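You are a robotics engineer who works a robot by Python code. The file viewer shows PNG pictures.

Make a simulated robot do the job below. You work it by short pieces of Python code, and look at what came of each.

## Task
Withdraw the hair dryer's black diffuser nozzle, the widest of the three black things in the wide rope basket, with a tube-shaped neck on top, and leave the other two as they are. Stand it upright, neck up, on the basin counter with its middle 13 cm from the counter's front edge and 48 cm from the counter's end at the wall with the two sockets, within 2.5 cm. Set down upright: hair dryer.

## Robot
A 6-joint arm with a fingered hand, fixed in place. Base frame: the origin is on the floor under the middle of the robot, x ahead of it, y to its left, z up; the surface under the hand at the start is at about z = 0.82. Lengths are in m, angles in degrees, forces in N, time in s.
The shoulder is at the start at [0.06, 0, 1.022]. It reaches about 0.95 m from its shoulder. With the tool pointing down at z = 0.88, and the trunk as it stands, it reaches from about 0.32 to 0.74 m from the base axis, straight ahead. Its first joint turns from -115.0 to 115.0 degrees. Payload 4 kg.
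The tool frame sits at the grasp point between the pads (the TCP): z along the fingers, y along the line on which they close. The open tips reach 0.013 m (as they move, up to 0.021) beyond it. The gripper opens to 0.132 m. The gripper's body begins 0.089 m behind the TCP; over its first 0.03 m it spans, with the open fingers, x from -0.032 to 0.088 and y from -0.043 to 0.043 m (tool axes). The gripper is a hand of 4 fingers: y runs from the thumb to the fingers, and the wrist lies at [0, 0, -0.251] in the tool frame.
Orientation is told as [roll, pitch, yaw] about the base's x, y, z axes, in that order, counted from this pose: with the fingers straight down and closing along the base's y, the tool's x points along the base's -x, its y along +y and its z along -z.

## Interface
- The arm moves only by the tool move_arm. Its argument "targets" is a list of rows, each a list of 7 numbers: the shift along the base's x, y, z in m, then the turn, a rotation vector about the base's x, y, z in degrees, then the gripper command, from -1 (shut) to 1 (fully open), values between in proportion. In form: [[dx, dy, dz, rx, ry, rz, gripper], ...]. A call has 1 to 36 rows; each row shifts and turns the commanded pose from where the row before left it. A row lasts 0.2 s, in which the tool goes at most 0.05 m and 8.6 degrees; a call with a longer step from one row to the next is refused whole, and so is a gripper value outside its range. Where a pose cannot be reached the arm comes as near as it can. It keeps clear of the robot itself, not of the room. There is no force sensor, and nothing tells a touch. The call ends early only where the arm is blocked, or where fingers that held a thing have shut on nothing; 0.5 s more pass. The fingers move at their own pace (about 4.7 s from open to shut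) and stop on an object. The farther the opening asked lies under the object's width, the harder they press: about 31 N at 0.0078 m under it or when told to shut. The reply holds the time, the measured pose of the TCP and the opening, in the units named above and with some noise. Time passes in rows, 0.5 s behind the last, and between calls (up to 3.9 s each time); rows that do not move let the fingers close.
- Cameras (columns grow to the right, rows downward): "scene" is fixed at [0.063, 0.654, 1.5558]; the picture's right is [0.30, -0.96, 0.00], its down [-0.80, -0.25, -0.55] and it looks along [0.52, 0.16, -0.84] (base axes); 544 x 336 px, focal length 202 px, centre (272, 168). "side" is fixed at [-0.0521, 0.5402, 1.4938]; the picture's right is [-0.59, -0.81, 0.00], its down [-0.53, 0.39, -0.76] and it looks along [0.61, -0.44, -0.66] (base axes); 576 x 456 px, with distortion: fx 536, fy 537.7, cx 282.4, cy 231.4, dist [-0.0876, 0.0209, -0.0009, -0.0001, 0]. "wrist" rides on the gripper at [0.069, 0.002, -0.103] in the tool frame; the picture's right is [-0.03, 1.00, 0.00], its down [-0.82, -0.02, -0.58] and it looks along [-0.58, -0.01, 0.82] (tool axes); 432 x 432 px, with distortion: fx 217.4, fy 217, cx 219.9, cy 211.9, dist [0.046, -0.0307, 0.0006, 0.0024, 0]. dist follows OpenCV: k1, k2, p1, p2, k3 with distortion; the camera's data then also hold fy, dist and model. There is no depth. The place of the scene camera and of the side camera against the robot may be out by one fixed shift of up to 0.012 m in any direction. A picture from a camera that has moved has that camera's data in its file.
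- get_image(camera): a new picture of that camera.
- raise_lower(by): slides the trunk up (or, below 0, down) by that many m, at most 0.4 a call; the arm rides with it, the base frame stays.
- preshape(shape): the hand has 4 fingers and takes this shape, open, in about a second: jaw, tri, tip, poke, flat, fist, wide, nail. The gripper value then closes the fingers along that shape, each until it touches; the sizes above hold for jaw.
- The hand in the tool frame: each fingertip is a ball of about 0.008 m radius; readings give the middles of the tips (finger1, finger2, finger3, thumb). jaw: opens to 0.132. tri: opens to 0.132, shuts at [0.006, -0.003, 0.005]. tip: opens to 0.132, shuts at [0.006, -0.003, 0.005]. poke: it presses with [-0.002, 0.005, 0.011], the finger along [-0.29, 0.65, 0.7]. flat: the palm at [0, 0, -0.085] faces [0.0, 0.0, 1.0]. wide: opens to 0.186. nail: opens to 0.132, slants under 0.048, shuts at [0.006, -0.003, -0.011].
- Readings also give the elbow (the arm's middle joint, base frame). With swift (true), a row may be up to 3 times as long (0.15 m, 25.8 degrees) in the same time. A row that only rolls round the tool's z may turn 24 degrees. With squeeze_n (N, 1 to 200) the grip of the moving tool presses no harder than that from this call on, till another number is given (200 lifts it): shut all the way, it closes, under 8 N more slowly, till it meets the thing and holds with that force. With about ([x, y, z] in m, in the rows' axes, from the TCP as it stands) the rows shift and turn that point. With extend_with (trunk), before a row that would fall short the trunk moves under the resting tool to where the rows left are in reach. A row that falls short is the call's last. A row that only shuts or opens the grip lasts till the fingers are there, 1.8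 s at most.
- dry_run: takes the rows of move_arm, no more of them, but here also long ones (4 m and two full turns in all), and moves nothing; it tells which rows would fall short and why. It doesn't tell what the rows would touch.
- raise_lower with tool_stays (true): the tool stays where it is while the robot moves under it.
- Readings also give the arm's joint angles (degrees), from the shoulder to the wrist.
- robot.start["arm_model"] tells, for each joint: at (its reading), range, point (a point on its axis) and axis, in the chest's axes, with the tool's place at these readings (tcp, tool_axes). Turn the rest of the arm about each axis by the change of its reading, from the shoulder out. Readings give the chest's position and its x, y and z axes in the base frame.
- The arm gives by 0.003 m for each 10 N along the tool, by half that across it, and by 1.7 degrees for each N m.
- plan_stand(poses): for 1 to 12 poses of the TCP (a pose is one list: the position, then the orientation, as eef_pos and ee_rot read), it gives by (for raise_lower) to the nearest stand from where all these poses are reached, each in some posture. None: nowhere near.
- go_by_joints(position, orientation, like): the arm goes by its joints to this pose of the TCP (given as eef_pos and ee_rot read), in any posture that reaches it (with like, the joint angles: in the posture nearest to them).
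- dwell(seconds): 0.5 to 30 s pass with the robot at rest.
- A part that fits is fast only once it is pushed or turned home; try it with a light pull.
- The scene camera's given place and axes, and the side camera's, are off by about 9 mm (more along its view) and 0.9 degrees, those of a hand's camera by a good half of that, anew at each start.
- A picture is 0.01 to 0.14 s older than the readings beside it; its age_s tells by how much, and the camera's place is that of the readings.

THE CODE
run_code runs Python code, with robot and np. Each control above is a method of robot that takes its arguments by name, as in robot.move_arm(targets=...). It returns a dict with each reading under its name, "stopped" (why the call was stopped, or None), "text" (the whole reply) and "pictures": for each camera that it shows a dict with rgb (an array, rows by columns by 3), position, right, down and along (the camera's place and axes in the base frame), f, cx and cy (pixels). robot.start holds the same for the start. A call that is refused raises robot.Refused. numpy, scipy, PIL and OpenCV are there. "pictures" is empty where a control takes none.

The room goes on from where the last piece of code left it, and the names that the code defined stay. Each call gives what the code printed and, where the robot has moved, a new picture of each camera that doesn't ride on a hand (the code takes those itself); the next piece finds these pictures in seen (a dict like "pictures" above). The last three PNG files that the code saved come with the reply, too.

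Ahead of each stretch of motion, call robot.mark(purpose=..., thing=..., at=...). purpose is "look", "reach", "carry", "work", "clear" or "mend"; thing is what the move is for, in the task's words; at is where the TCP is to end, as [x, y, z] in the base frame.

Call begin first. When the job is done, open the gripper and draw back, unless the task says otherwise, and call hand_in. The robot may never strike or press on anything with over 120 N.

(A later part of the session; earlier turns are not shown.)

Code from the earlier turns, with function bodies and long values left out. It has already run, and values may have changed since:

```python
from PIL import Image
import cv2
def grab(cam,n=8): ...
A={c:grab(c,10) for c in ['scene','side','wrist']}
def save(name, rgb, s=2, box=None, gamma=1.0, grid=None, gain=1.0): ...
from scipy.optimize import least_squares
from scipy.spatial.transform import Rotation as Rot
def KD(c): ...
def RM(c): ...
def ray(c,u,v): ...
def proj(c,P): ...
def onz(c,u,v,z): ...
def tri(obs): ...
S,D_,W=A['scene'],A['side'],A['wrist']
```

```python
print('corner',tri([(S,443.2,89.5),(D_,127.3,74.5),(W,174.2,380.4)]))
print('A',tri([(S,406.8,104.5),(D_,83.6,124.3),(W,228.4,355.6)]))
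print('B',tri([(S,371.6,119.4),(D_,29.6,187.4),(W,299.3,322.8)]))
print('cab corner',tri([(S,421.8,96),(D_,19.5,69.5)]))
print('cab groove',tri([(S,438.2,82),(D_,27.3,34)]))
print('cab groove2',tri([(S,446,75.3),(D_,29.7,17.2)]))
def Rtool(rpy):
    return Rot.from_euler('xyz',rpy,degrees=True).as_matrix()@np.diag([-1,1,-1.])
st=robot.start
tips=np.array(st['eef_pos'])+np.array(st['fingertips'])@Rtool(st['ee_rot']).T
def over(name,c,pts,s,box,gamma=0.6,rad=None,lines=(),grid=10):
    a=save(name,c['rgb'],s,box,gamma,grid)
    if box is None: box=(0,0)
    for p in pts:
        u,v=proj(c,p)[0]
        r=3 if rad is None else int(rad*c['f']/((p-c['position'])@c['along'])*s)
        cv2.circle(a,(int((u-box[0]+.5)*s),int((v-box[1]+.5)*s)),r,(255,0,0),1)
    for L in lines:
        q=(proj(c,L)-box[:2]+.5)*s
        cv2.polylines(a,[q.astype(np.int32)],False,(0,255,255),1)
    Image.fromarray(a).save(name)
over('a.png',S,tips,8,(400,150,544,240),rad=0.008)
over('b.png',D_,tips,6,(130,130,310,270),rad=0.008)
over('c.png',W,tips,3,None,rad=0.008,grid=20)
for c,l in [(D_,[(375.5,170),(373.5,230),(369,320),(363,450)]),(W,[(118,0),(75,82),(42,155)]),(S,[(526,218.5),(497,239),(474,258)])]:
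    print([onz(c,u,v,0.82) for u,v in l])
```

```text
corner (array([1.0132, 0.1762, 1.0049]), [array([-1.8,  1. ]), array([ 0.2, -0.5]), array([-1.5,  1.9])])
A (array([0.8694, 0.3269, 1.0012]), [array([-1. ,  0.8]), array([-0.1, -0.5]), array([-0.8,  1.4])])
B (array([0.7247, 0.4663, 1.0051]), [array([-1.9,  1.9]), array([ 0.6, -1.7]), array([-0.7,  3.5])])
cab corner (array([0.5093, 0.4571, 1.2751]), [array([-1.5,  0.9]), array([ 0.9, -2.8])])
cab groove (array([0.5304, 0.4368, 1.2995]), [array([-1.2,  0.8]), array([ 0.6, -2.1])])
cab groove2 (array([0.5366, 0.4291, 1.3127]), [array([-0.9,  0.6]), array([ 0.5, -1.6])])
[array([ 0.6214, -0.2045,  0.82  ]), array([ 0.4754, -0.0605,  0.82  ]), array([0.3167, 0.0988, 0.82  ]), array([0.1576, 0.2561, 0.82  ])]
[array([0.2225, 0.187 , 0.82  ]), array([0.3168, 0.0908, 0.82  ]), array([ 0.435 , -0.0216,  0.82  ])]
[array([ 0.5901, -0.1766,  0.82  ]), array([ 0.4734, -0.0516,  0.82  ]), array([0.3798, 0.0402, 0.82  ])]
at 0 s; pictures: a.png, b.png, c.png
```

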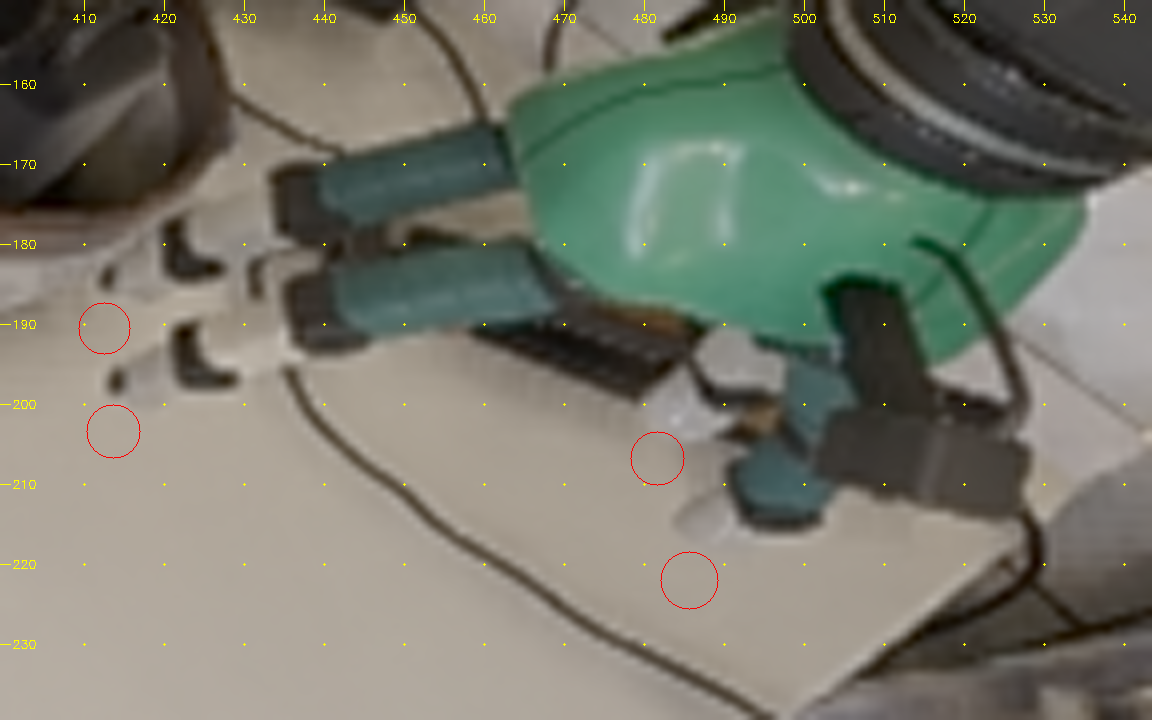

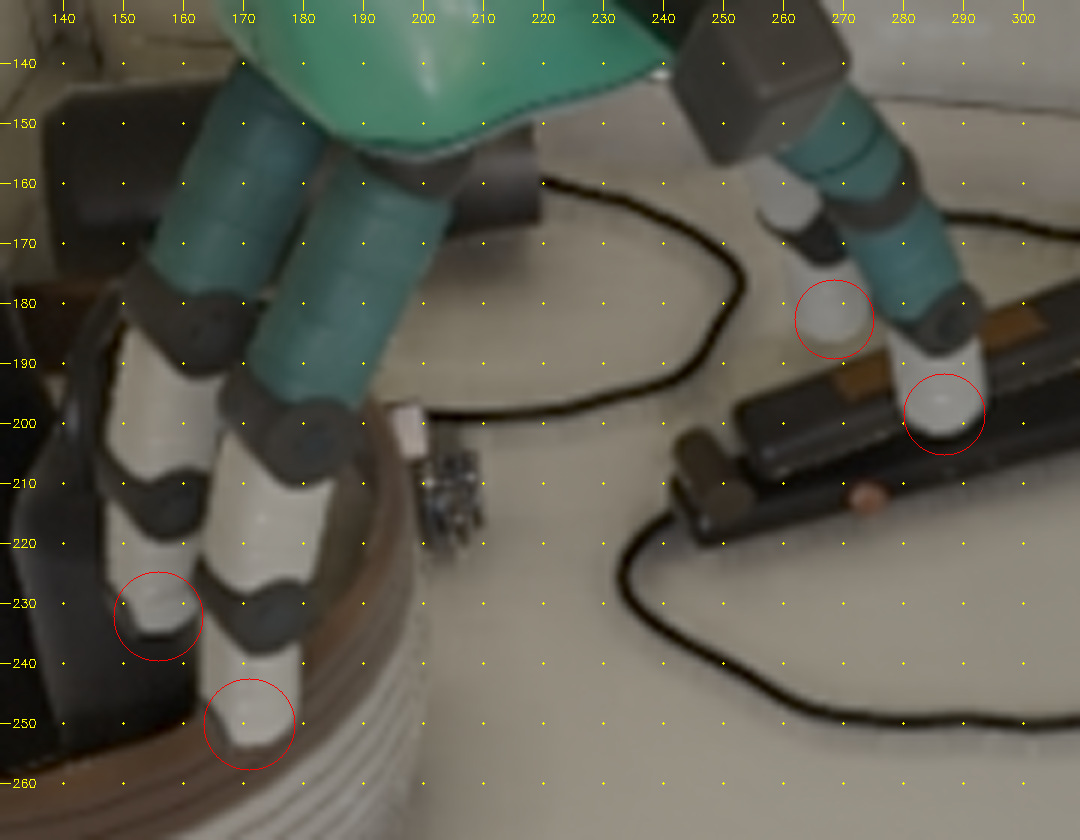

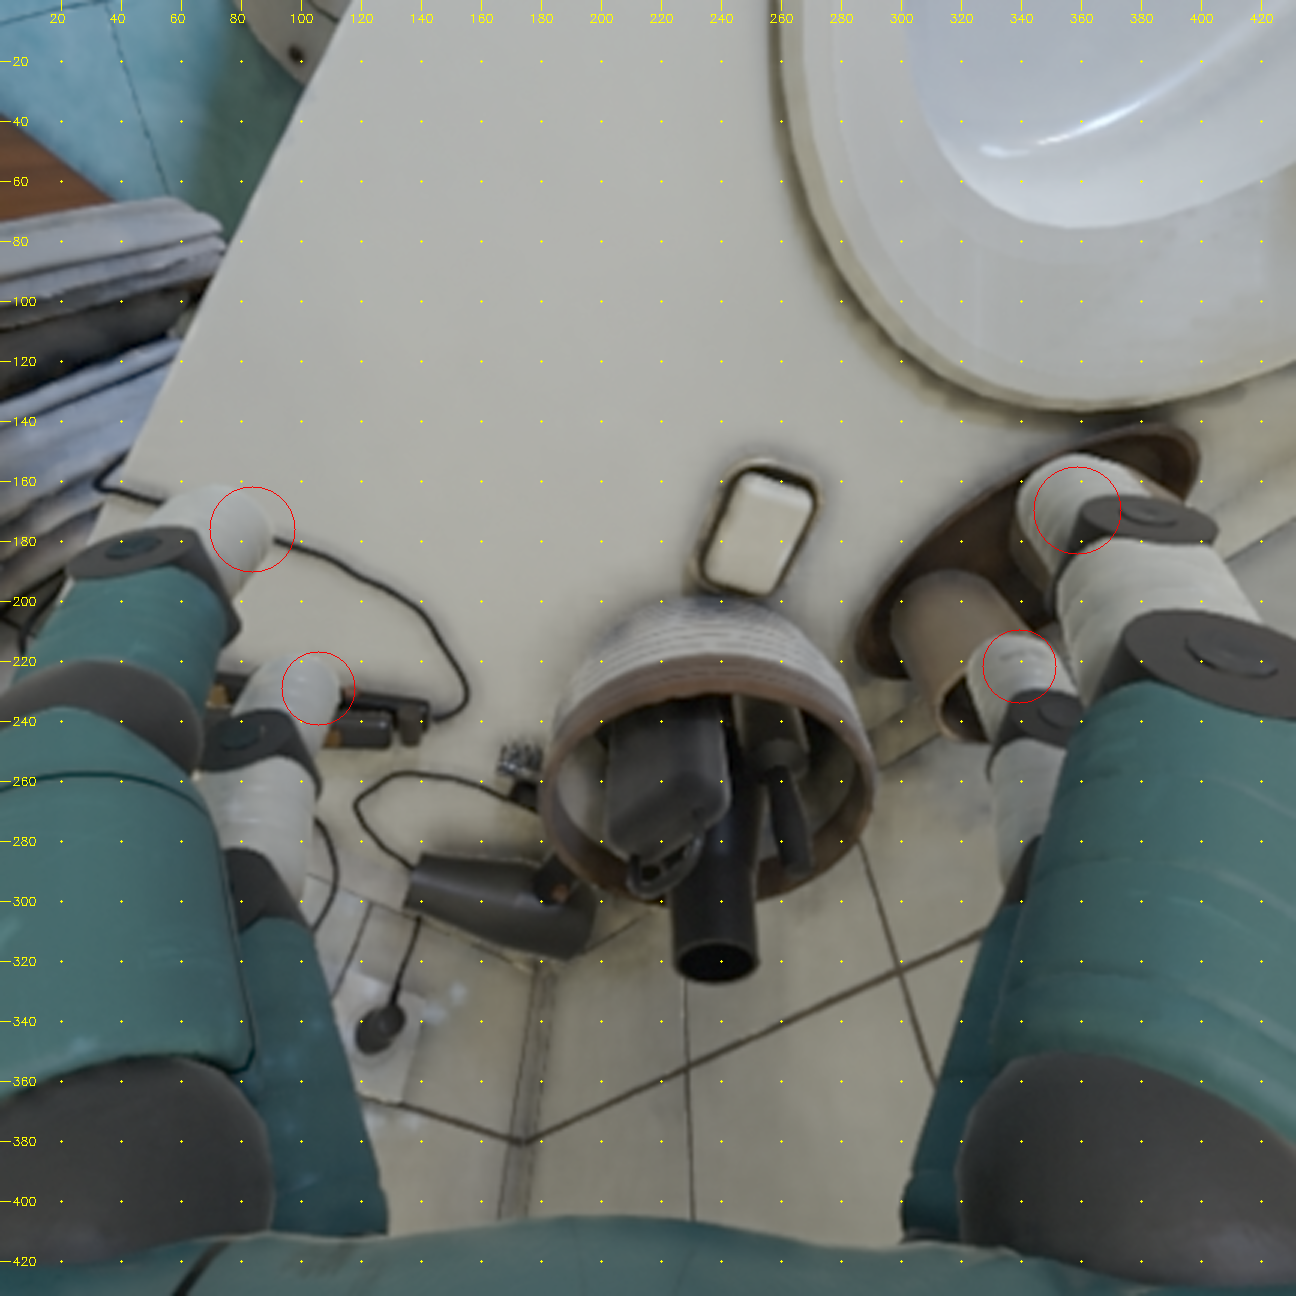

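```python
save('a.png',A['scene']['rgb'],7,(250,100,400,260),0.7,10)
save('b.png',A['side']['rgb'],5,(0,230,230,456),0.6,10)
save('c.png',A['wrist']['rgb'],5,(20,130,290,300),0.6,10);
```

```text
at 0 s; pictures: a.png, b.png, c.png
```

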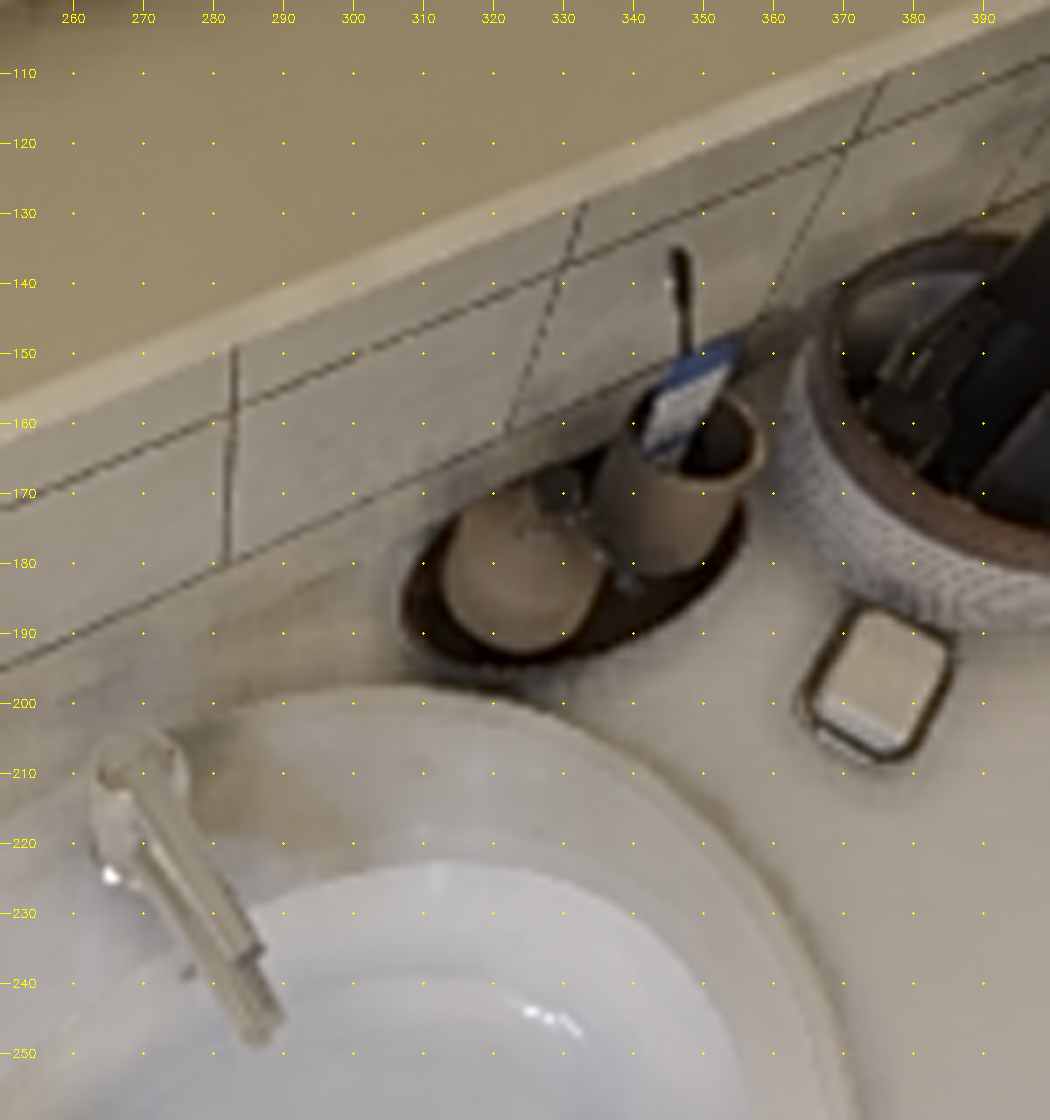

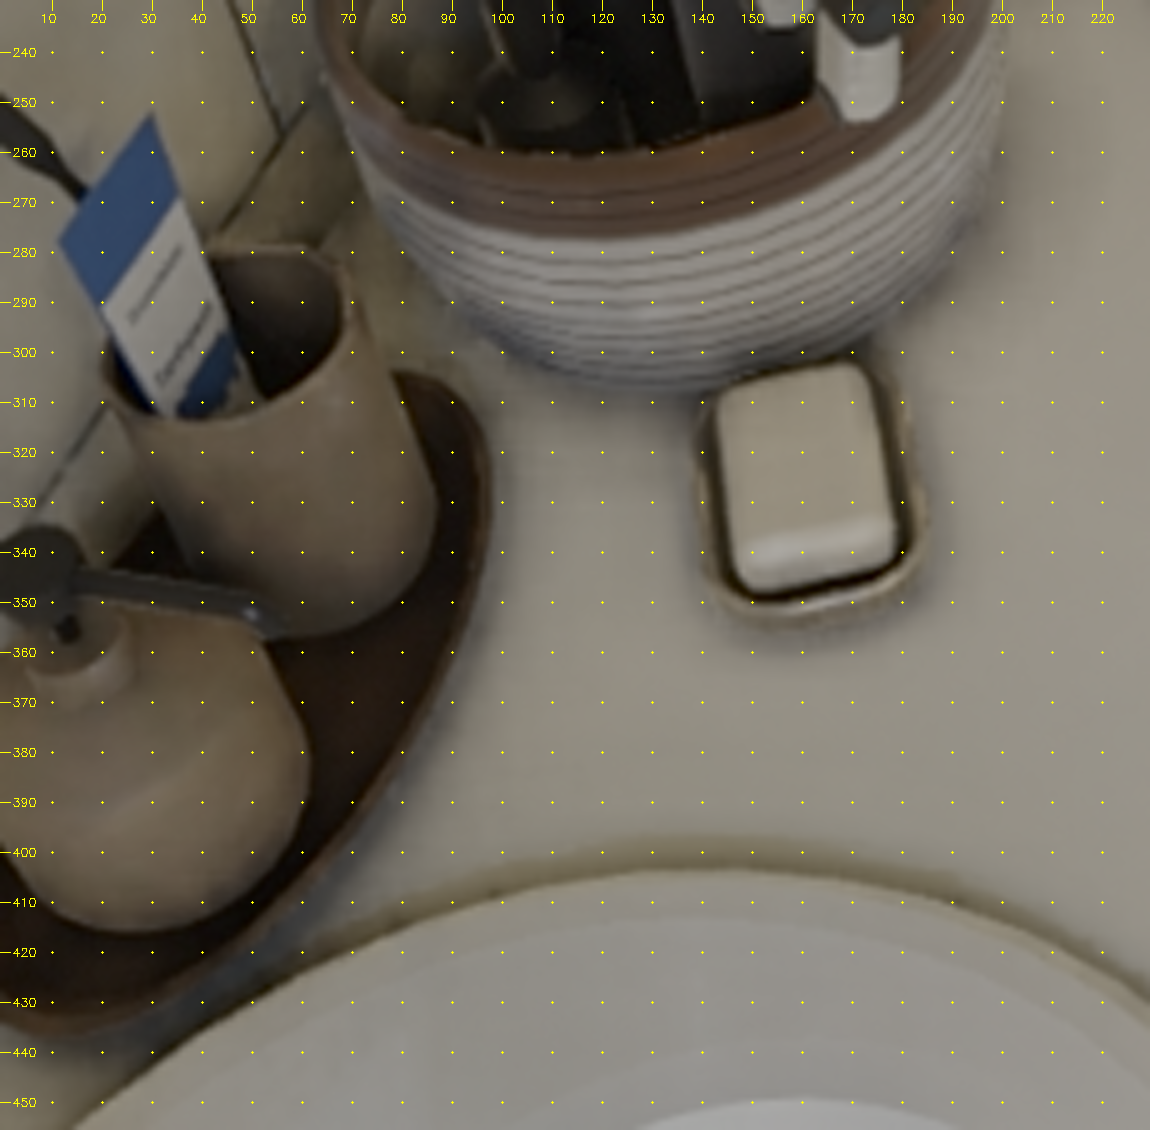

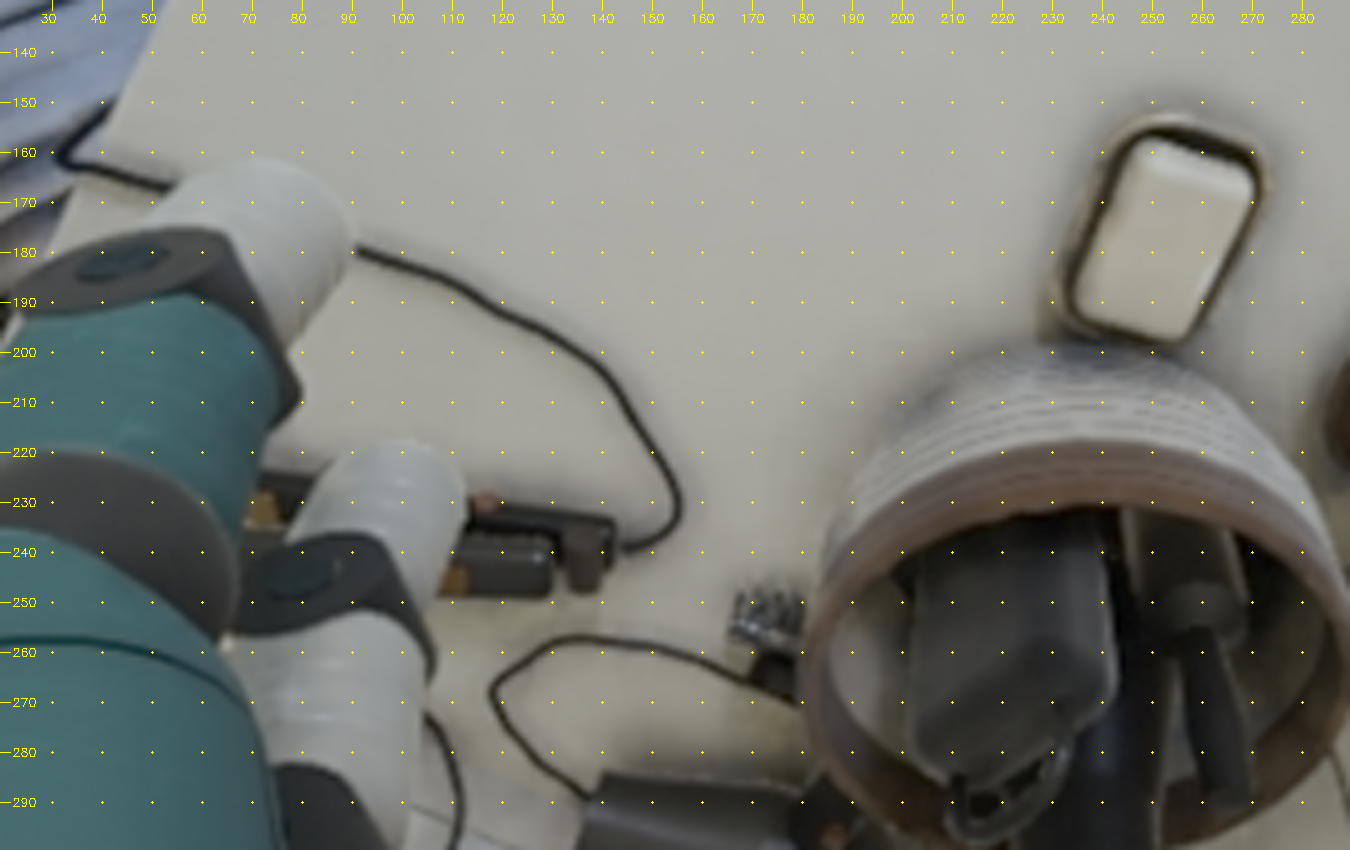

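```python
from scipy.ndimage import map_coordinates, gaussian_filter1d
def trace(c,p,q,kind='dark',n=12,w=3.0):
    g=np.asarray(c['rgb'],float).mean(2)
    o,d1=ray(c,*p);_,d2=ray(c,*q)
    out=[]
    for t in np.linspace(0,1,n):
        m=proj(c,o+d1*(1-t)+d2*t)[0]; m2=proj(c,o+d1*(1-t-.01)+d2*(t+.01))[0]
        tt=(m2-m)/np.linalg.norm(m2-m); nn=np.array([-tt[1],tt[0]])
        s=np.arange(-w-2,w+2.01,0.1)
        pr=np.mean([map_coordinates(g,[(m[1]+k*tt[1]+s*nn[1]),(m[0]+k*tt[0]+s*nn[0])],order=3,mode='nearest') for k in (-2,-1,0,1,2)],0)
        f=gaussian_filter1d(pr,8,order=2) if kind=='dark' else np.abs(gaussian_filter1d(pr,6,order=1))
        if kind=='dark': f=gaussian_filter1d(pr,20)-gaussian_filter1d(pr,5)
        f[np.abs(s)>w]=-1e9
        out.append(m+nn*s[np.argmax(f)])
    return np.array(out)
CAM={'S':S,'D':D_,'W0':W}
# line name -> (direction, key of first fixed coord, key of second fixed coord)
LINES={'front':('b','af','zc'),'backH':('b','aw','zt'),'sideH':('a','bw','zt'),
 'vA':('z','aw','bA'),'vB':('z','aw','bB'),'vC':('z','aw','bC'),'vD':('z','aw','bD'),'vE':('z','aw','bE'),'vF':('z','aw','bF'),
 'v1':('z','a1','bw'),'v2':('z','a2','bw'),'up':('a','bw','zu'),'cab':('b','acab','zcab')}
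PAR=dict(yaw=45.,af=.293,zc=.82,aw=.843,zt=1.003,bw=-.59,bA=-.384,bB=-.183,bC=.017,bD=.217,bE=.417,bF=.617,a1=.62,a2=.42,zu=.85,acab=.683,zcab=1.275)
LO=[]
def addl(cn,ln,p,q,kind='dark',n=10,w=3): LO.append((cn,ln,trace(CAM[cn],p,q,kind,n,w)))
addl('D','front',(375,178),(373.5,230),'edge',5,2);addl('D','front',(369,330),(363,450),'edge',8)
addl('W0','front',(115,4),(48,142),'edge',12)
addl('S','front',(520,223),(390,327),'edge',14)
addl('S','backH',(437,92),(100,238),n=20);addl('D','backH',(120,83),(5,217));addl('W0','backH',(182,377),(320,313))
addl('S','sideH',(450,93.5),(515,134));addl('D','sideH',(137,75),(172,77),n=3);addl('D','sideH',(270,83.5),(408,94));addl('W0','sideH',(166,378),(136,368),n=4)
addl('D','vA',(62,42),(92,158));addl('W0','vA',(228,330),(230.5,402));
addl('D','vB',(2,112),(54,253));addl('W0','vB',(287,285),(310,358));addl('S','vB',(375,112),(360,141),n=5)
addl('S','vC',(333,130),(323,158),n=5);addl('S','vD',(283.3,151),(282,178),n=5);addl('S','vE',(227,177),(235,198),n=5);addl('S','vF',(161,205),(182,224),n=5)
addl('S','v1',(540,77),(465,140));addl('W0','v1',(122.5,303),(112,329),n=4);addl('D','v2',(321,4),(316,145))
addl('D','up',(280,146),(372,153.5),w=2);addl('S','up',(429,120.5),(448,134),n=4,w=2)
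addl('S','cab',(452,83.5),(498,63),'edge',6,2);addl('D','cab',(25,66),(102,5),'edge',8)
PT={'corner':[('S',443.2,89.5),('D',127.3,74.5),('W0',174.2,380.4)],
'neck':[('S',407,131.3),('D',109.7,164.6),('W0',238.2,319.9)],
'groove':[('S',438.2,82),('D',27.3,34)],'groove2':[('S',446,75.3),('D',29.7,17.2)],
'sbtn':[('D',274,212.4),('W0',116.6,230)],'dbtn':[('S',419.8,138),('W0',186.2,297)],
'tp1':[('S',356,147.3),('D',30,252)],'tp2':[('S',346,151.3),('D',11,277.5)],
'soap':[('S',375.7,195.3),('D',160.5,320.5),('W0',251.5,181.3)],
'cord':[('S',500.5,242.5),('D',378.5,239.5),('W0',31.8,161)],
}
KN=[('D',tips[0],171.3,246.3,1.5),('D',tips[1],155.7,228,1.5),('D',tips[2],267.8,179.8,1.5),('D',tips[3],286.6,195.6,1.5),
    ('S',tips[0],416,197,1),('S',tips[1],415,183.8,1),('S',tips[2],483,200.3,1),('S',tips[3],487.2,214.3,1),
    ('W0',tips[0],354,166.5,3),('W0',tips[1],335,222.5,3),('W0',tips[2],100.5,229.5,3),('W0',tips[3],76,175.5,3)]
def corr(c,x):
    # x: rotation (deg) and shift, both in camera axes
    R=RM(c); d=dict(c); R2=Rot.from_rotvec(np.radians(x[:3])).as_matrix()@R
    d['right'],d['down'],d['along']=R2; d['position']=np.array(c['position'])+R.T@x[3:6]; return d
def frame(yaw):
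    t=np.radians(yaw); return np.array([[np.cos(t),np.sin(t),0],[-np.sin(t),np.cos(t),0],[0,0,1]])
def BA(verbose=True):
    keys=list(PAR); pn=list(PT)
    p0=[tri([(CAM[c],u,v) for c,u,v in PT[k]])[0] for k in pn]
    x0=np.r_[np.zeros(18),[PAR[k] for k in keys],np.ravel(p0)]
    und=[np.array([RM(CAM[cn])@ray(CAM[cn],*p)[1] for p in pts]) for cn,ln,pts in LO]
    def cams(x): return {k:corr(c,x[{'S':0,'D':6,'W':12}[k[0]]:][:6]) for k,c in CAM.items()}
    def res(x,show=False):
        C=cams(x); q=dict(zip(keys,x[18:18+len(keys)])); F=frame(q['yaw']); r=[]
        r+=list(x[0:3]/.6)+list(x[3:6]/[.008,.008,.011])+list(x[6:9]/.6)+list(x[9:12]/[.008,.008,.011])+list(x[12:15]/.35)+list(x[15:18]/.0035)
        r.append((q['zc']-.82)/.004)
        for (cn,ln,pts),ud in zip(LO,und):
            dr,k1,k2=LINES[ln]
            p,d={'b':([q[k1],0,q[k2]],F[1]),'a':([0,q[k1],q[k2]],F[0]),'z':([q[k1],q[k2],0],F[2])}[dr]
            c=C[cn]; n=RM(c)@np.cross(np.array(p)@F-c['position'],d); n/=np.linalg.norm(n[:2])
            e=(ud/ud[:,2:])@n*c['f']; r+=list(e/.6)
            if show: print(cn,ln,e.round(1))
        X=x[18+len(keys):].reshape(-1,3)
        for k,p in zip(pn,X):
            e=np.array([proj(C[c],p)[0]-[u,v] for c,u,v in PT[k]]); r+=list(e.ravel()/.6)
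            if show: print(k,p,'abz',F@p,e.ravel().round(1))
        for c,p,u,v,s in KN:
            e=proj(C[c],p)[0]-[u,v]; r+=list(e/s)
            if show: print('tip',c,e.round(1))
        return np.array(r)
    sol=least_squares(res,x0,loss='soft_l1',f_scale=1.5,x_scale='jac')
    if verbose: res(sol.x,True)
    sd=np.sqrt(np.diag(np.linalg.inv(sol.jac.T@sol.jac)))
    print(sol.x[:18].reshape(3,6)); q=dict(zip(keys,sol.x[18:18+len(keys)]))
    print({k:(round(q[k],4),round(s,4)) for k,s in zip(keys,sd[18:])})
    return cams(sol.x),q,dict(zip(pn,sol.x[18+len(keys):].reshape(-1,3))),sol.x[:18].reshape(3,6)
C,Q,X,CX=BA()
```

```text
D front [ 1.6 -0.4 -0.  -0.3  0.1]
D front [ 0.4  0.5 -0.  -3.1 -3.1  0.4  0.3  0.4]
W0 front [-0.1  0.1 -0.2  0.  -0.   0.   0.1 -0.2 -0.1  0.  -0.   0.1]
S front [-0.  -0.2  0.2  0.2  0.2  0.4 -1.1 -0.1 -0.1 -0.1  0.  -0.1  0.1  0.4]
S backH [ 0.1 -0.1 -0.   0.1  0.   0.  -0.  -0.   0.1 -0.1 -0.1 -0.1 -0.  -0.
 -0.  -0.2  0.  -0.  -0.  -0. ]
D backH [-0.2 -0.2 -0.2 -0.1 -0.1 -0.1 -0.1  0.3  0.1  0.1]
W0 backH [-0.   0.1  0.1 -0.   0.1  0.1 -0.1 -0.   0.1  0.1]
S sideH [-0.1 -0.1 -0.2 -0.1  0.4 -0.   0.   0.3  0.2 -0.1]
D sideH [ 0.  -0.1  0. ]
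D sideH [-0.1 -0.   0.  -0.1 -0.  -0.  -0.1  0.1 -0.1 -0.1]
W0 sideH [0.2 0.  0.1 0.2]
D vA [ 0.1  0.1  0.   0.2  0.1  0.2 -0.   0.  -0.  -0.1]
W0 vA [-0.3 -0.2  0.  -0.2  0.2  0.3 -0.  -0.1 -0.2 -0.2]
D vB [-0.3 -0.2 -0.1 -0.3 -0.  -0.1 -0.2 -0.1  0.1  0. ]
W0 vB [ 0.1  0.1 -0.   0.1  0.1  0.2  0.1  0.2  0.2  0. ]
S vB [ 0.1  0.1 -0.  -0.1  0.2]
S vC [ 0.1 -0.  -0.   0.  -0.1]
S vD [-0.1  0.1 -0.1 -0.1  0.3]
S vE [ 0.1 -0.  -0.   0.  -0.1]
S vF [ 0.  -0.1  0.1  0.  -0. ]
S v1 [ 0.  -0.1 -0.  -0.1 -0.2 -0.2  0.5  0.6  0.1 -0.2]
W0 v1 [-0.1 -0.2 -0.1  0.2]
D v2 [-0.1 -0.1  0.  -0.   0.1 -0.1  0.1  0.1 -0.1  0.1]
D up [ 0.1  0.  -0.1 -0.2  0.1  0.2  0.2  0.1  0.1 -0. ]
S up [-0.3 -0.3 -0.2 -0.3]
S cab [ 0.1 -0.  -0.1 -0.1  0.1  0.1]
D cab [ 0.1  0.1  0.2  0.  -0.1 -0.  -0.3 -0.1]
corner [1.0106 0.1794 1.002 ] abz [ 0.8402 -0.5896  1.002 ] [-0.4 -0.1  0.   0.3 -0.4  0.4]
neck [0.681  0.3484 1.0162] abz [ 0.7274 -0.2368  1.0162] [ 0.1 -0.  -0.   0.5 -0.1  0.4]
groove [0.5111 0.4417 1.302 ] abz [ 0.6736 -0.0506  1.302 ] [-0.3  0.2  0.1 -0.2]
groove2 [0.5173 0.4339 1.3152] abz [ 0.6725 -0.0604  1.3152] [-0.1  0.   0.  -0. ]
sbtn [0.6135 0.0764 0.8334] abz [ 0.487  -0.3809  0.8334] [ 0.3 -0.1  0.3  0. ]
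dbtn [0.8142 0.2208 0.8798] abz [ 0.731  -0.4212  0.8798] [-0.1  0.2 -0.1  0.1]
tp1 [0.5602 0.514  1.0085] abz [ 0.7595 -0.0343  1.0085] [ 0.9 -0.4 -0.1  0.3]
tp2 [0.5306 0.5483 1.0056] abz [0.7629 0.0108 1.0056] [-0.3  0.2  0.  -0.1]
soap [0.488  0.3826 0.8461] abz [ 0.6154 -0.0759  0.8461] [ 0.3  0.2 -0.4 -0.  -0.3 -0.2]
cord [ 0.4464 -0.0462  0.818 ] abz [ 0.2823 -0.3489  0.818 ] [-0.2 -0.  -0.   0.1 -0.2  0.1]
tip D [-0.8  0.3]
tip D [-0.2  0.8]
tip D [-0.  -0.1]
tip D [-0.6 -0.3]
tip S [0.2 0. ]
tip S [0.  0.8]
tip S [0.6 0.1]
tip S [0.3 0.7]
tip W0 [0.1 2. ]
tip W0 [ 0.6 -1.5]
tip W0 [-0.4 -0.1]
tip W0 [0.8 0.6]
[[-0.361   0.6824  0.0093 -0.0071  0.0167 -0.0144]
 [ 0.0176  0.1908 -0.0903  0.0031  0.0037 -0.0021]
 [ 0.0517  0.1182 -0.2328  0.0033  0.      0.0011]]
{'yaw': (np.float64(45.1254), np.float64(0.2522)), 'af': (np.float64(0.2925), np.float64(0.0014)), 'zc': (np.float64(0.8221), np.float64(0.0035)), 'aw': (np.float64(0.8437), np.float64(0.0032)), 'zt': (np.float64(0.9999), np.float64(0.0023)), 'bw': (np.float64(-0.5944), np.float64(0.0064)), 'bA': (np.float64(-0.3791), np.float64(0.0048)), 'bB': (np.float64(-0.1809), np.float64(0.0035)), 'bC': (np.float64(0.0162), np.float64(0.0032)), 'bD': (np.float64(0.2144), np.float64(0.003)), 'bE': (np.float64(0.4119), np.float64(0.0037)), 'bF': (np.float64(0.6094), np.float64(0.005)), 'a1': (np.float64(0.6299), np.float64(0.0016)), 'a2': (np.float64(0.4308), np.float64(0.001)), 'zu': (np.float64(0.8499), np.float64(0.0034)), 'acab': (np.float64(0.6735), np.float64(0.0027)), 'zcab': (np.float64(1.2771), np.float64(0.002))}
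at 0 s; pictures: none, as the robot has not moved
```

```python
F=frame(Q['yaw']); S2,D2,W2=C['S'],C['D'],C['W0']
ab=lambda p:F@np.asarray(p); xy=lambda p:np.asarray(p)@F
def circ(c,r,z=None,n=60):
    t=np.linspace(0,2*np.pi,n); return np.c_[c[0]+r*np.cos(t),c[1]+r*np.sin(t),np.full(n,c[2] if z is None else z)]
def fitc(obs,x0):
    def r(x): return [np.linalg.norm(onz(c,u,v,x[2])[:2]-x[:2])-x[3] for c,u,v in obs]
    s=least_squares(r,x0); return s.x,np.abs(s.fun).max()
rim=[(W2,238,228.5),(W2,210,233.5),(W2,190,247),(W2,182.5,265),(W2,190,287),(W2,215,300),(W2,260,297.5),(W2,284,280),(W2,288.5,258),(W2,270,235),
(D2,65,230),(D2,75,204),(D2,92,191),(D2,140,178),(D2,196,212),(D2,185,236),(D2,150,257),(D2,115,263),(D2,80,254)]
bx,e=fitc(rim,[.66,.35,.94,.11]);print('rim',bx,e,ab(bx[:3]))
for n,o in {'brush':[(S2,389,143.5),(D2,97.5,205),(W2,265,289.5)],'loop':[(S2,416,150),(W2,222,295)],'loopL':[(S2,406,158),(W2,232,272),(D2,142,206)]}.items():
    p,e=tri(o);print(n,p,ab(p),e)
N=X['neck']
for c,u,v in [(W2,223.8,320),(W2,252.6,320),(D2,93.5,168),(D2,125.8,162)]:
    o,d=ray(c,u,v); print('r',np.linalg.norm(np.cross(N-o,d)))
def sil(c,u,v,N=N):
    o,d=ray(c,u,v); t=((N-o)[:2]@d[:2])/(d[:2]@d[:2]); p=o+t*d; return np.linalg.norm((p-N)[:2]).round(4),p[2].round(3)
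print([sil(D2,*p) for p in [(94.5,172),(96.5,186),(99.5,201),(127,168),(132,184),(136,195),(139,200)]])
print([sil(W2,*p) for p in [(251.8,312),(250.8,300),(250.8,290),(252.5,283),(253.5,272),(254,262),(223.5,312),(222.8,300)]])
print([sil(S2,*p) for p in [(398,133),(392,139.5),(411,137.5),(406.5,146),(404,152)]])
L=[circ(bx,bx[3]),circ(N,.026),circ(N,.028,.96),circ(N,.035,.93),circ(N,.035,.83)]
over('a.png',S2,[N],10,(350,110,460,215),.4,lines=L);over('b.png',D2,[N],6,(50,135,230,320),.4,lines=L);over('c.png',W2,[N],8,(170,190,305,340),.4,lines=L)
```

```text
rim [0.6371 0.3472 0.9393 0.1076] 0.003273464702888196 [ 0.6955 -0.2065  0.9393]
brush [0.63   0.3969 0.9889] [ 0.7258 -0.1665  0.9889] [array([ 0.5, -0. ]), array([-1.1,  0.6]), array([-0.3, -0.1])]
loop [0.6004 0.3222 1.0164] [ 0.652  -0.1981  1.0164] [array([ 0.5, -0.5]), array([ 0.5, -1.4])]
loopL [0.5831 0.3401 0.9879] [ 0.6524 -0.1733  0.9879] [array([ 0.6, -0.8]), array([0.8, 0. ]), array([1.1, 1.9])]
r 0.02580393296904462
r 0.026074336505717582
r 0.025428866994262105
r 0.025740580812028024
[(np.float64(0.0255), np.float64(1.01)), (np.float64(0.0283), np.float64(0.983)), (np.float64(0.0302), np.float64(0.953)), (np.float64(0.0255), np.float64(1.005)), (np.float64(0.0277), np.float64(0.972)), (np.float64(0.0301), np.float64(0.949)), (np.float64(0.0332), np.float64(0.937))]
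[(np.float64(0.0265), np.float64(1.003)), (np.float64(0.0275), np.float64(0.979)), (np.float64(0.0302), np.float64(0.957)), (np.float64(0.0356), np.float64(0.941)), (np.float64(0.0413), np.float64(0.914)), (np.float64(0.046), np.float64(0.887)), (np.float64(0.0261), np.float64(1.0)), (np.float64(0.0271), np.float64(0.976))]
[(np.float64(0.0214), np.float64(0.993)), (np.float64(0.0252), np.float64(0.953)), (np.float64(0.0232), np.float64(1.001)), (np.float64(0.0299), np.float64(0.959)), (np.float64(0.0369), np.float64(0.929))]
at 0 s; pictures: a.png, b.png, c.png
```

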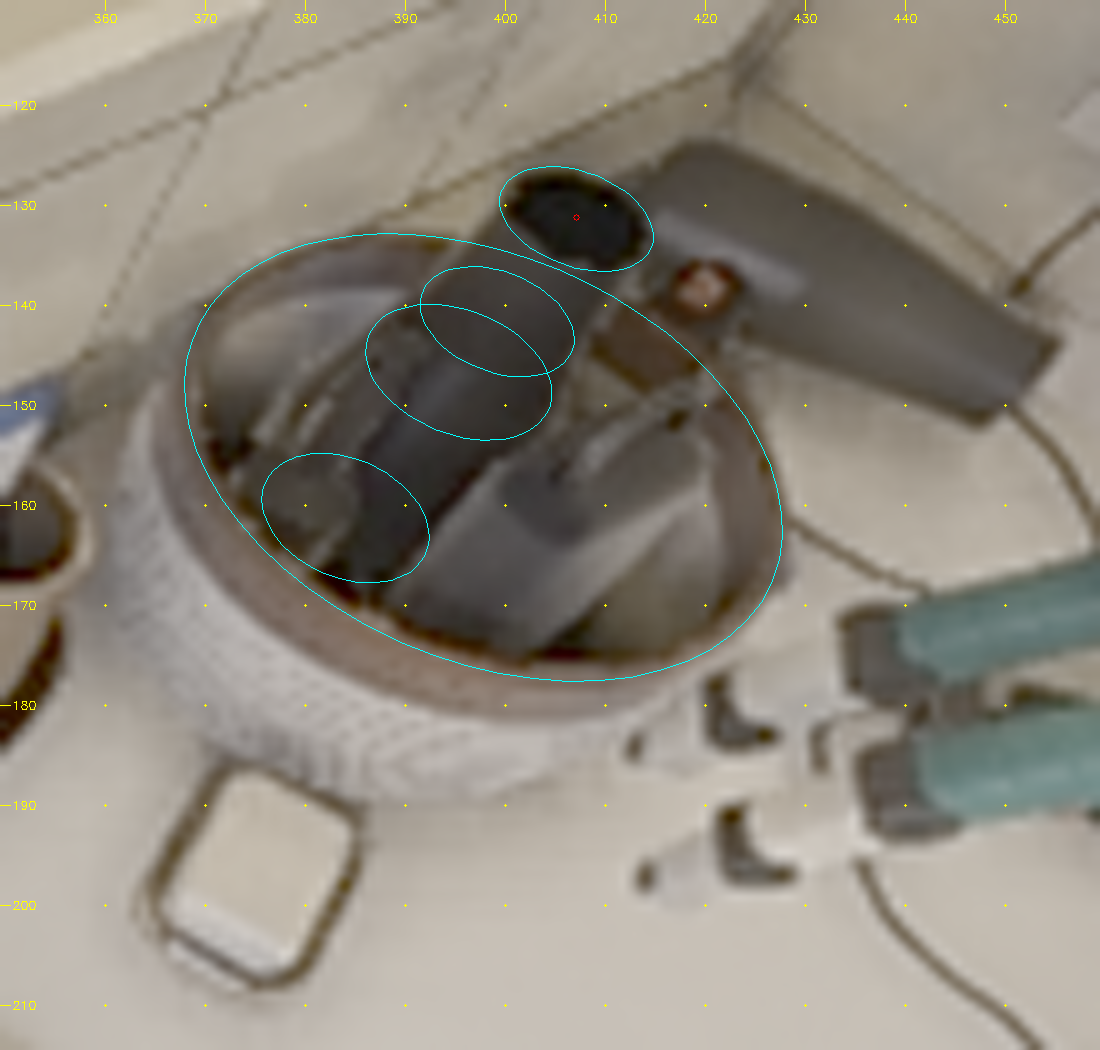

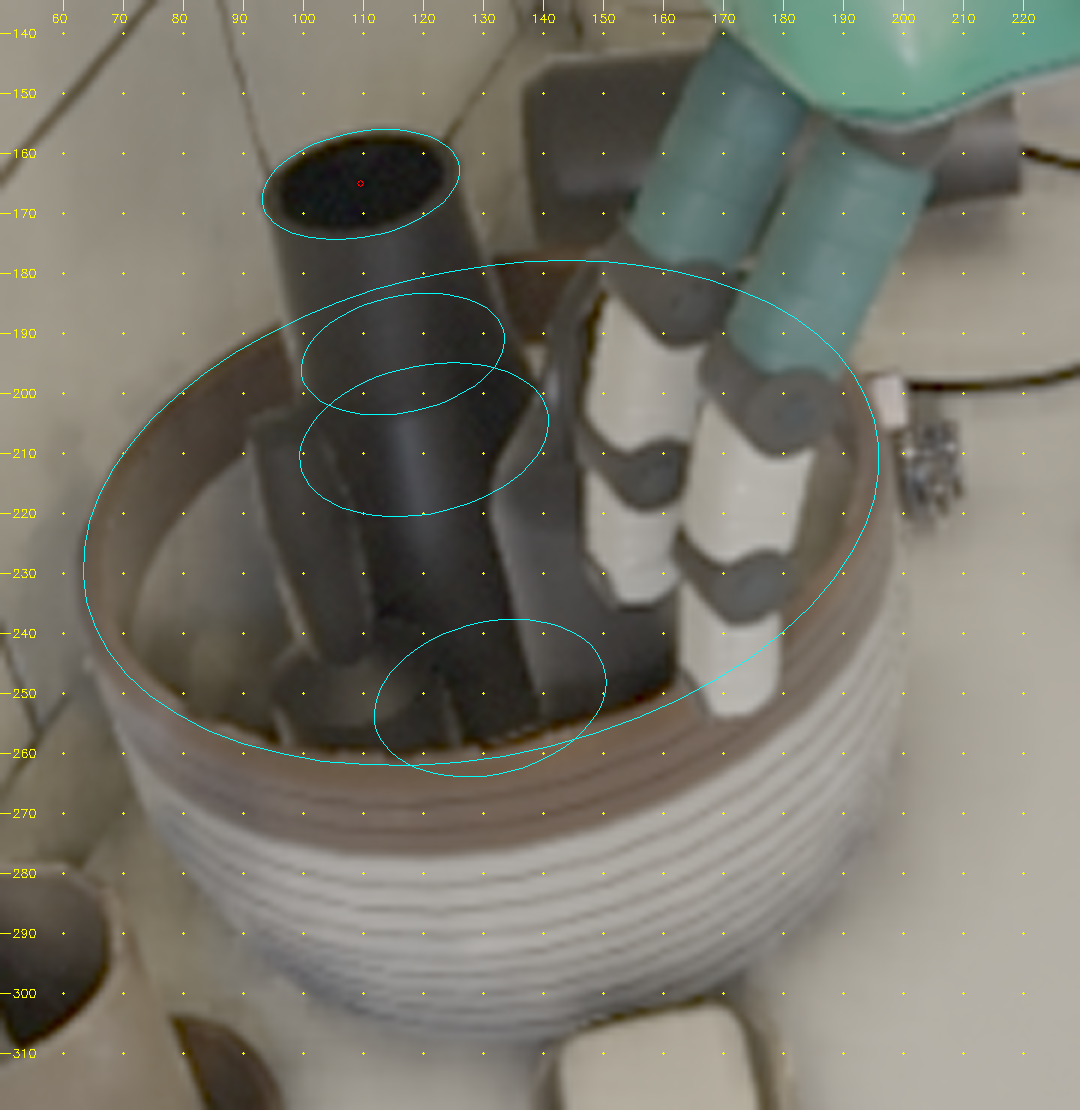

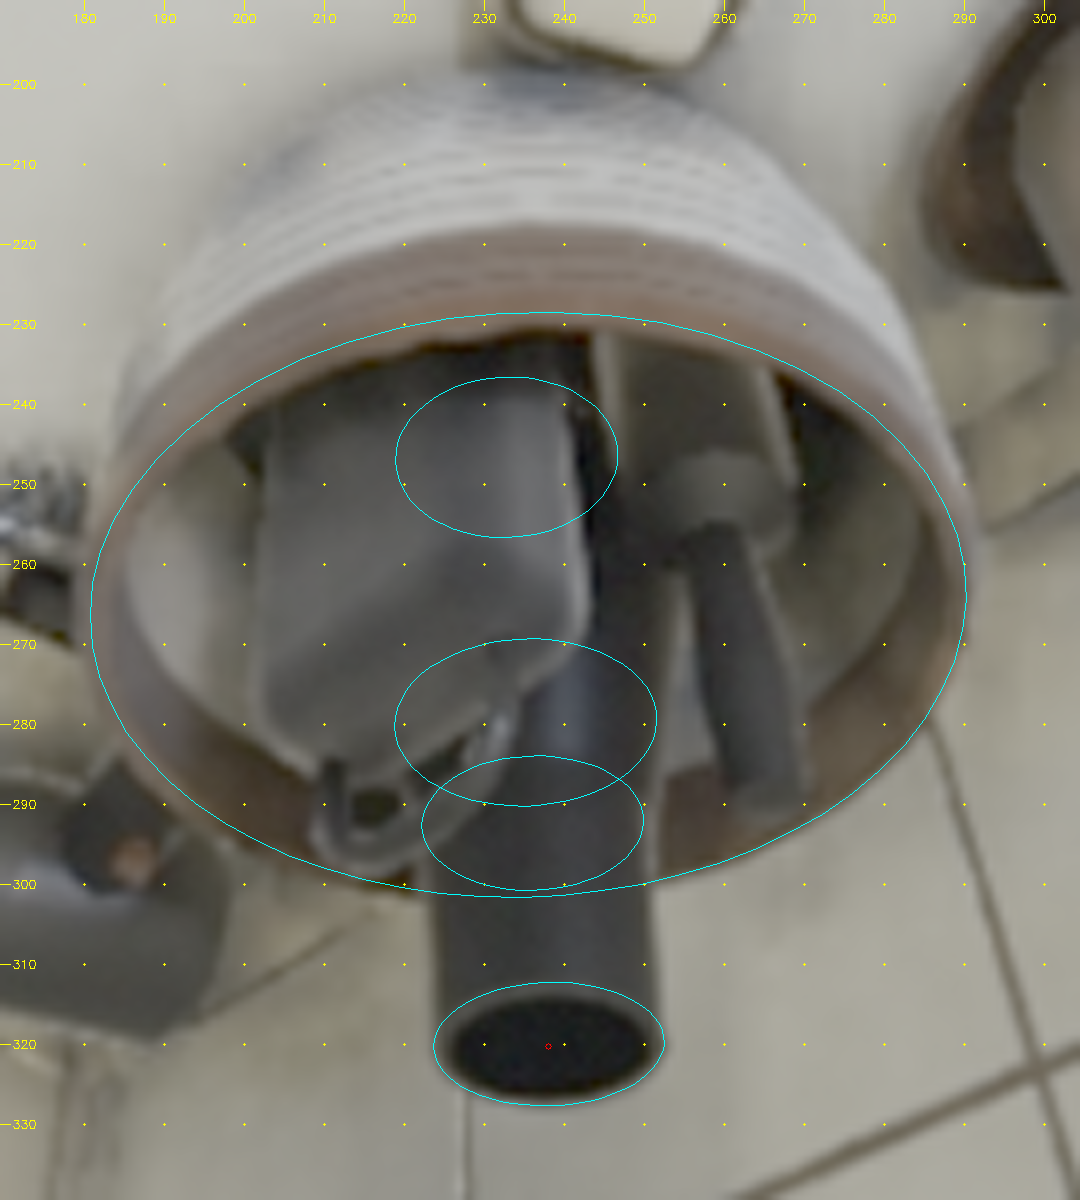

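```python
def ona(c,u,v,a):
    o,d=ray(c,u,v); return ab(o+d*(a-F[0]@o)/(F[0]@d))
for n,o in {'footR':[(S2,417.3,151.5),(W2,211.3,285)],'footL':[(S2,406,158),(W2,232,270.5),(D2,143,208)]}.items():
    p,e=tri(o);print(n,p,ab(p),e)
print('loop',[ona(W2,u,v,.652) for u,v in [(232,271),(232.5,280),(229,289),(222,295),(215,297),(211,293),(211,285)]])
print('loop side',[ona(D2,u,v,.652) for u,v in [(143,207),(142.5,197),(144,187),(149,179)]])
print('knobs',ona(S2,505.5,48.5,.655),ona(S2,540,34,.655))
def box(a0,a1,b0,b1,z0,z1):
    r=lambda z:np.array([[a0,b0,z],[a1,b0,z],[a1,b1,z],[a0,b1,z],[a0,b0,z]])@F
    return [r(z0),r(z1)]+[np.array([r(z0)[i],r(z1)[i]]) for i in range(4)]
t=np.linspace(0,np.pi,20)
LOOP=np.c_[np.full(20,.652),-.203+.028*np.cos(t),.985+.028*np.sin(t)]
L=box(.630,.674,-.253,-.153,.83,.97)+[LOOP@F]
over('a.png',S2,[N],16,(375,125,435,185),.4,lines=L);over('b.png',D2,[N],9,(90,150,200,265),.4,lines=L);over('c.png',W2,[N],12,(190,225,280,310),.4,lines=L)
Rt=Rtool(st['ee_rot']); tc=np.array(st['eef_pos'])
for n,o in {'f1 pip':[(D2,180.5,203),(W2,410,216)],'f1 dip':[(D2,176,232),(W2,382,171)],'f2 dip':[(D2,158,214),(W2,353,237)],'th dip':[(D2,288,182),(W2,44,182)]}.items():
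    p,e=tri(o);print(n,(p-tc)@Rt,e)
```

```text
footR [0.6231 0.3016 0.9844] [ 0.6534 -0.2288  0.9844] [array([-0.2,  0.2]), array([-0.2,  0.6])]
footL [0.5836 0.3396 0.9848] [ 0.6524 -0.174   0.9848] [array([ 0.3, -0.4]), array([0.4, 0.3]), array([0.6, 1.1])]
loop [array([ 0.652 , -0.1745,  0.9853]), array([ 0.652 , -0.1746,  1.0033]), array([ 0.652 , -0.1832,  1.0154]), array([ 0.652 , -0.1994,  1.0181]), array([ 0.652 , -0.2161,  1.0136]), array([ 0.652 , -0.2267,  1.001 ]), array([ 0.652 , -0.2275,  0.9846])]
loop side [array([ 0.652 , -0.1727,  0.99  ]), array([ 0.652, -0.178,  1.005]), array([ 0.652 , -0.1895,  1.0153]), array([ 0.652 , -0.2114,  1.0146])]
knobs [ 0.655  -0.1846  1.3464] [ 0.655  -0.3071  1.3482]
f1 pip [ 0.0278  0.0593 -0.0511] [array([0.3, 0.4]), array([0.6, 1.5])]
f1 dip [ 0.028   0.0694 -0.02  ] [array([-0.1, -0.1]), array([-0.2, -0.3])]
f2 dip [-0.0098  0.0707 -0.0185] [array([0.1, 0.2]), array([0.2, 0.5])]
th dip [ 0.0281 -0.0691 -0.0213] [array([-0.,  0.]), array([-0.1,  0.1])]
at 0 s; pictures: a.png, b.png, c.png
```

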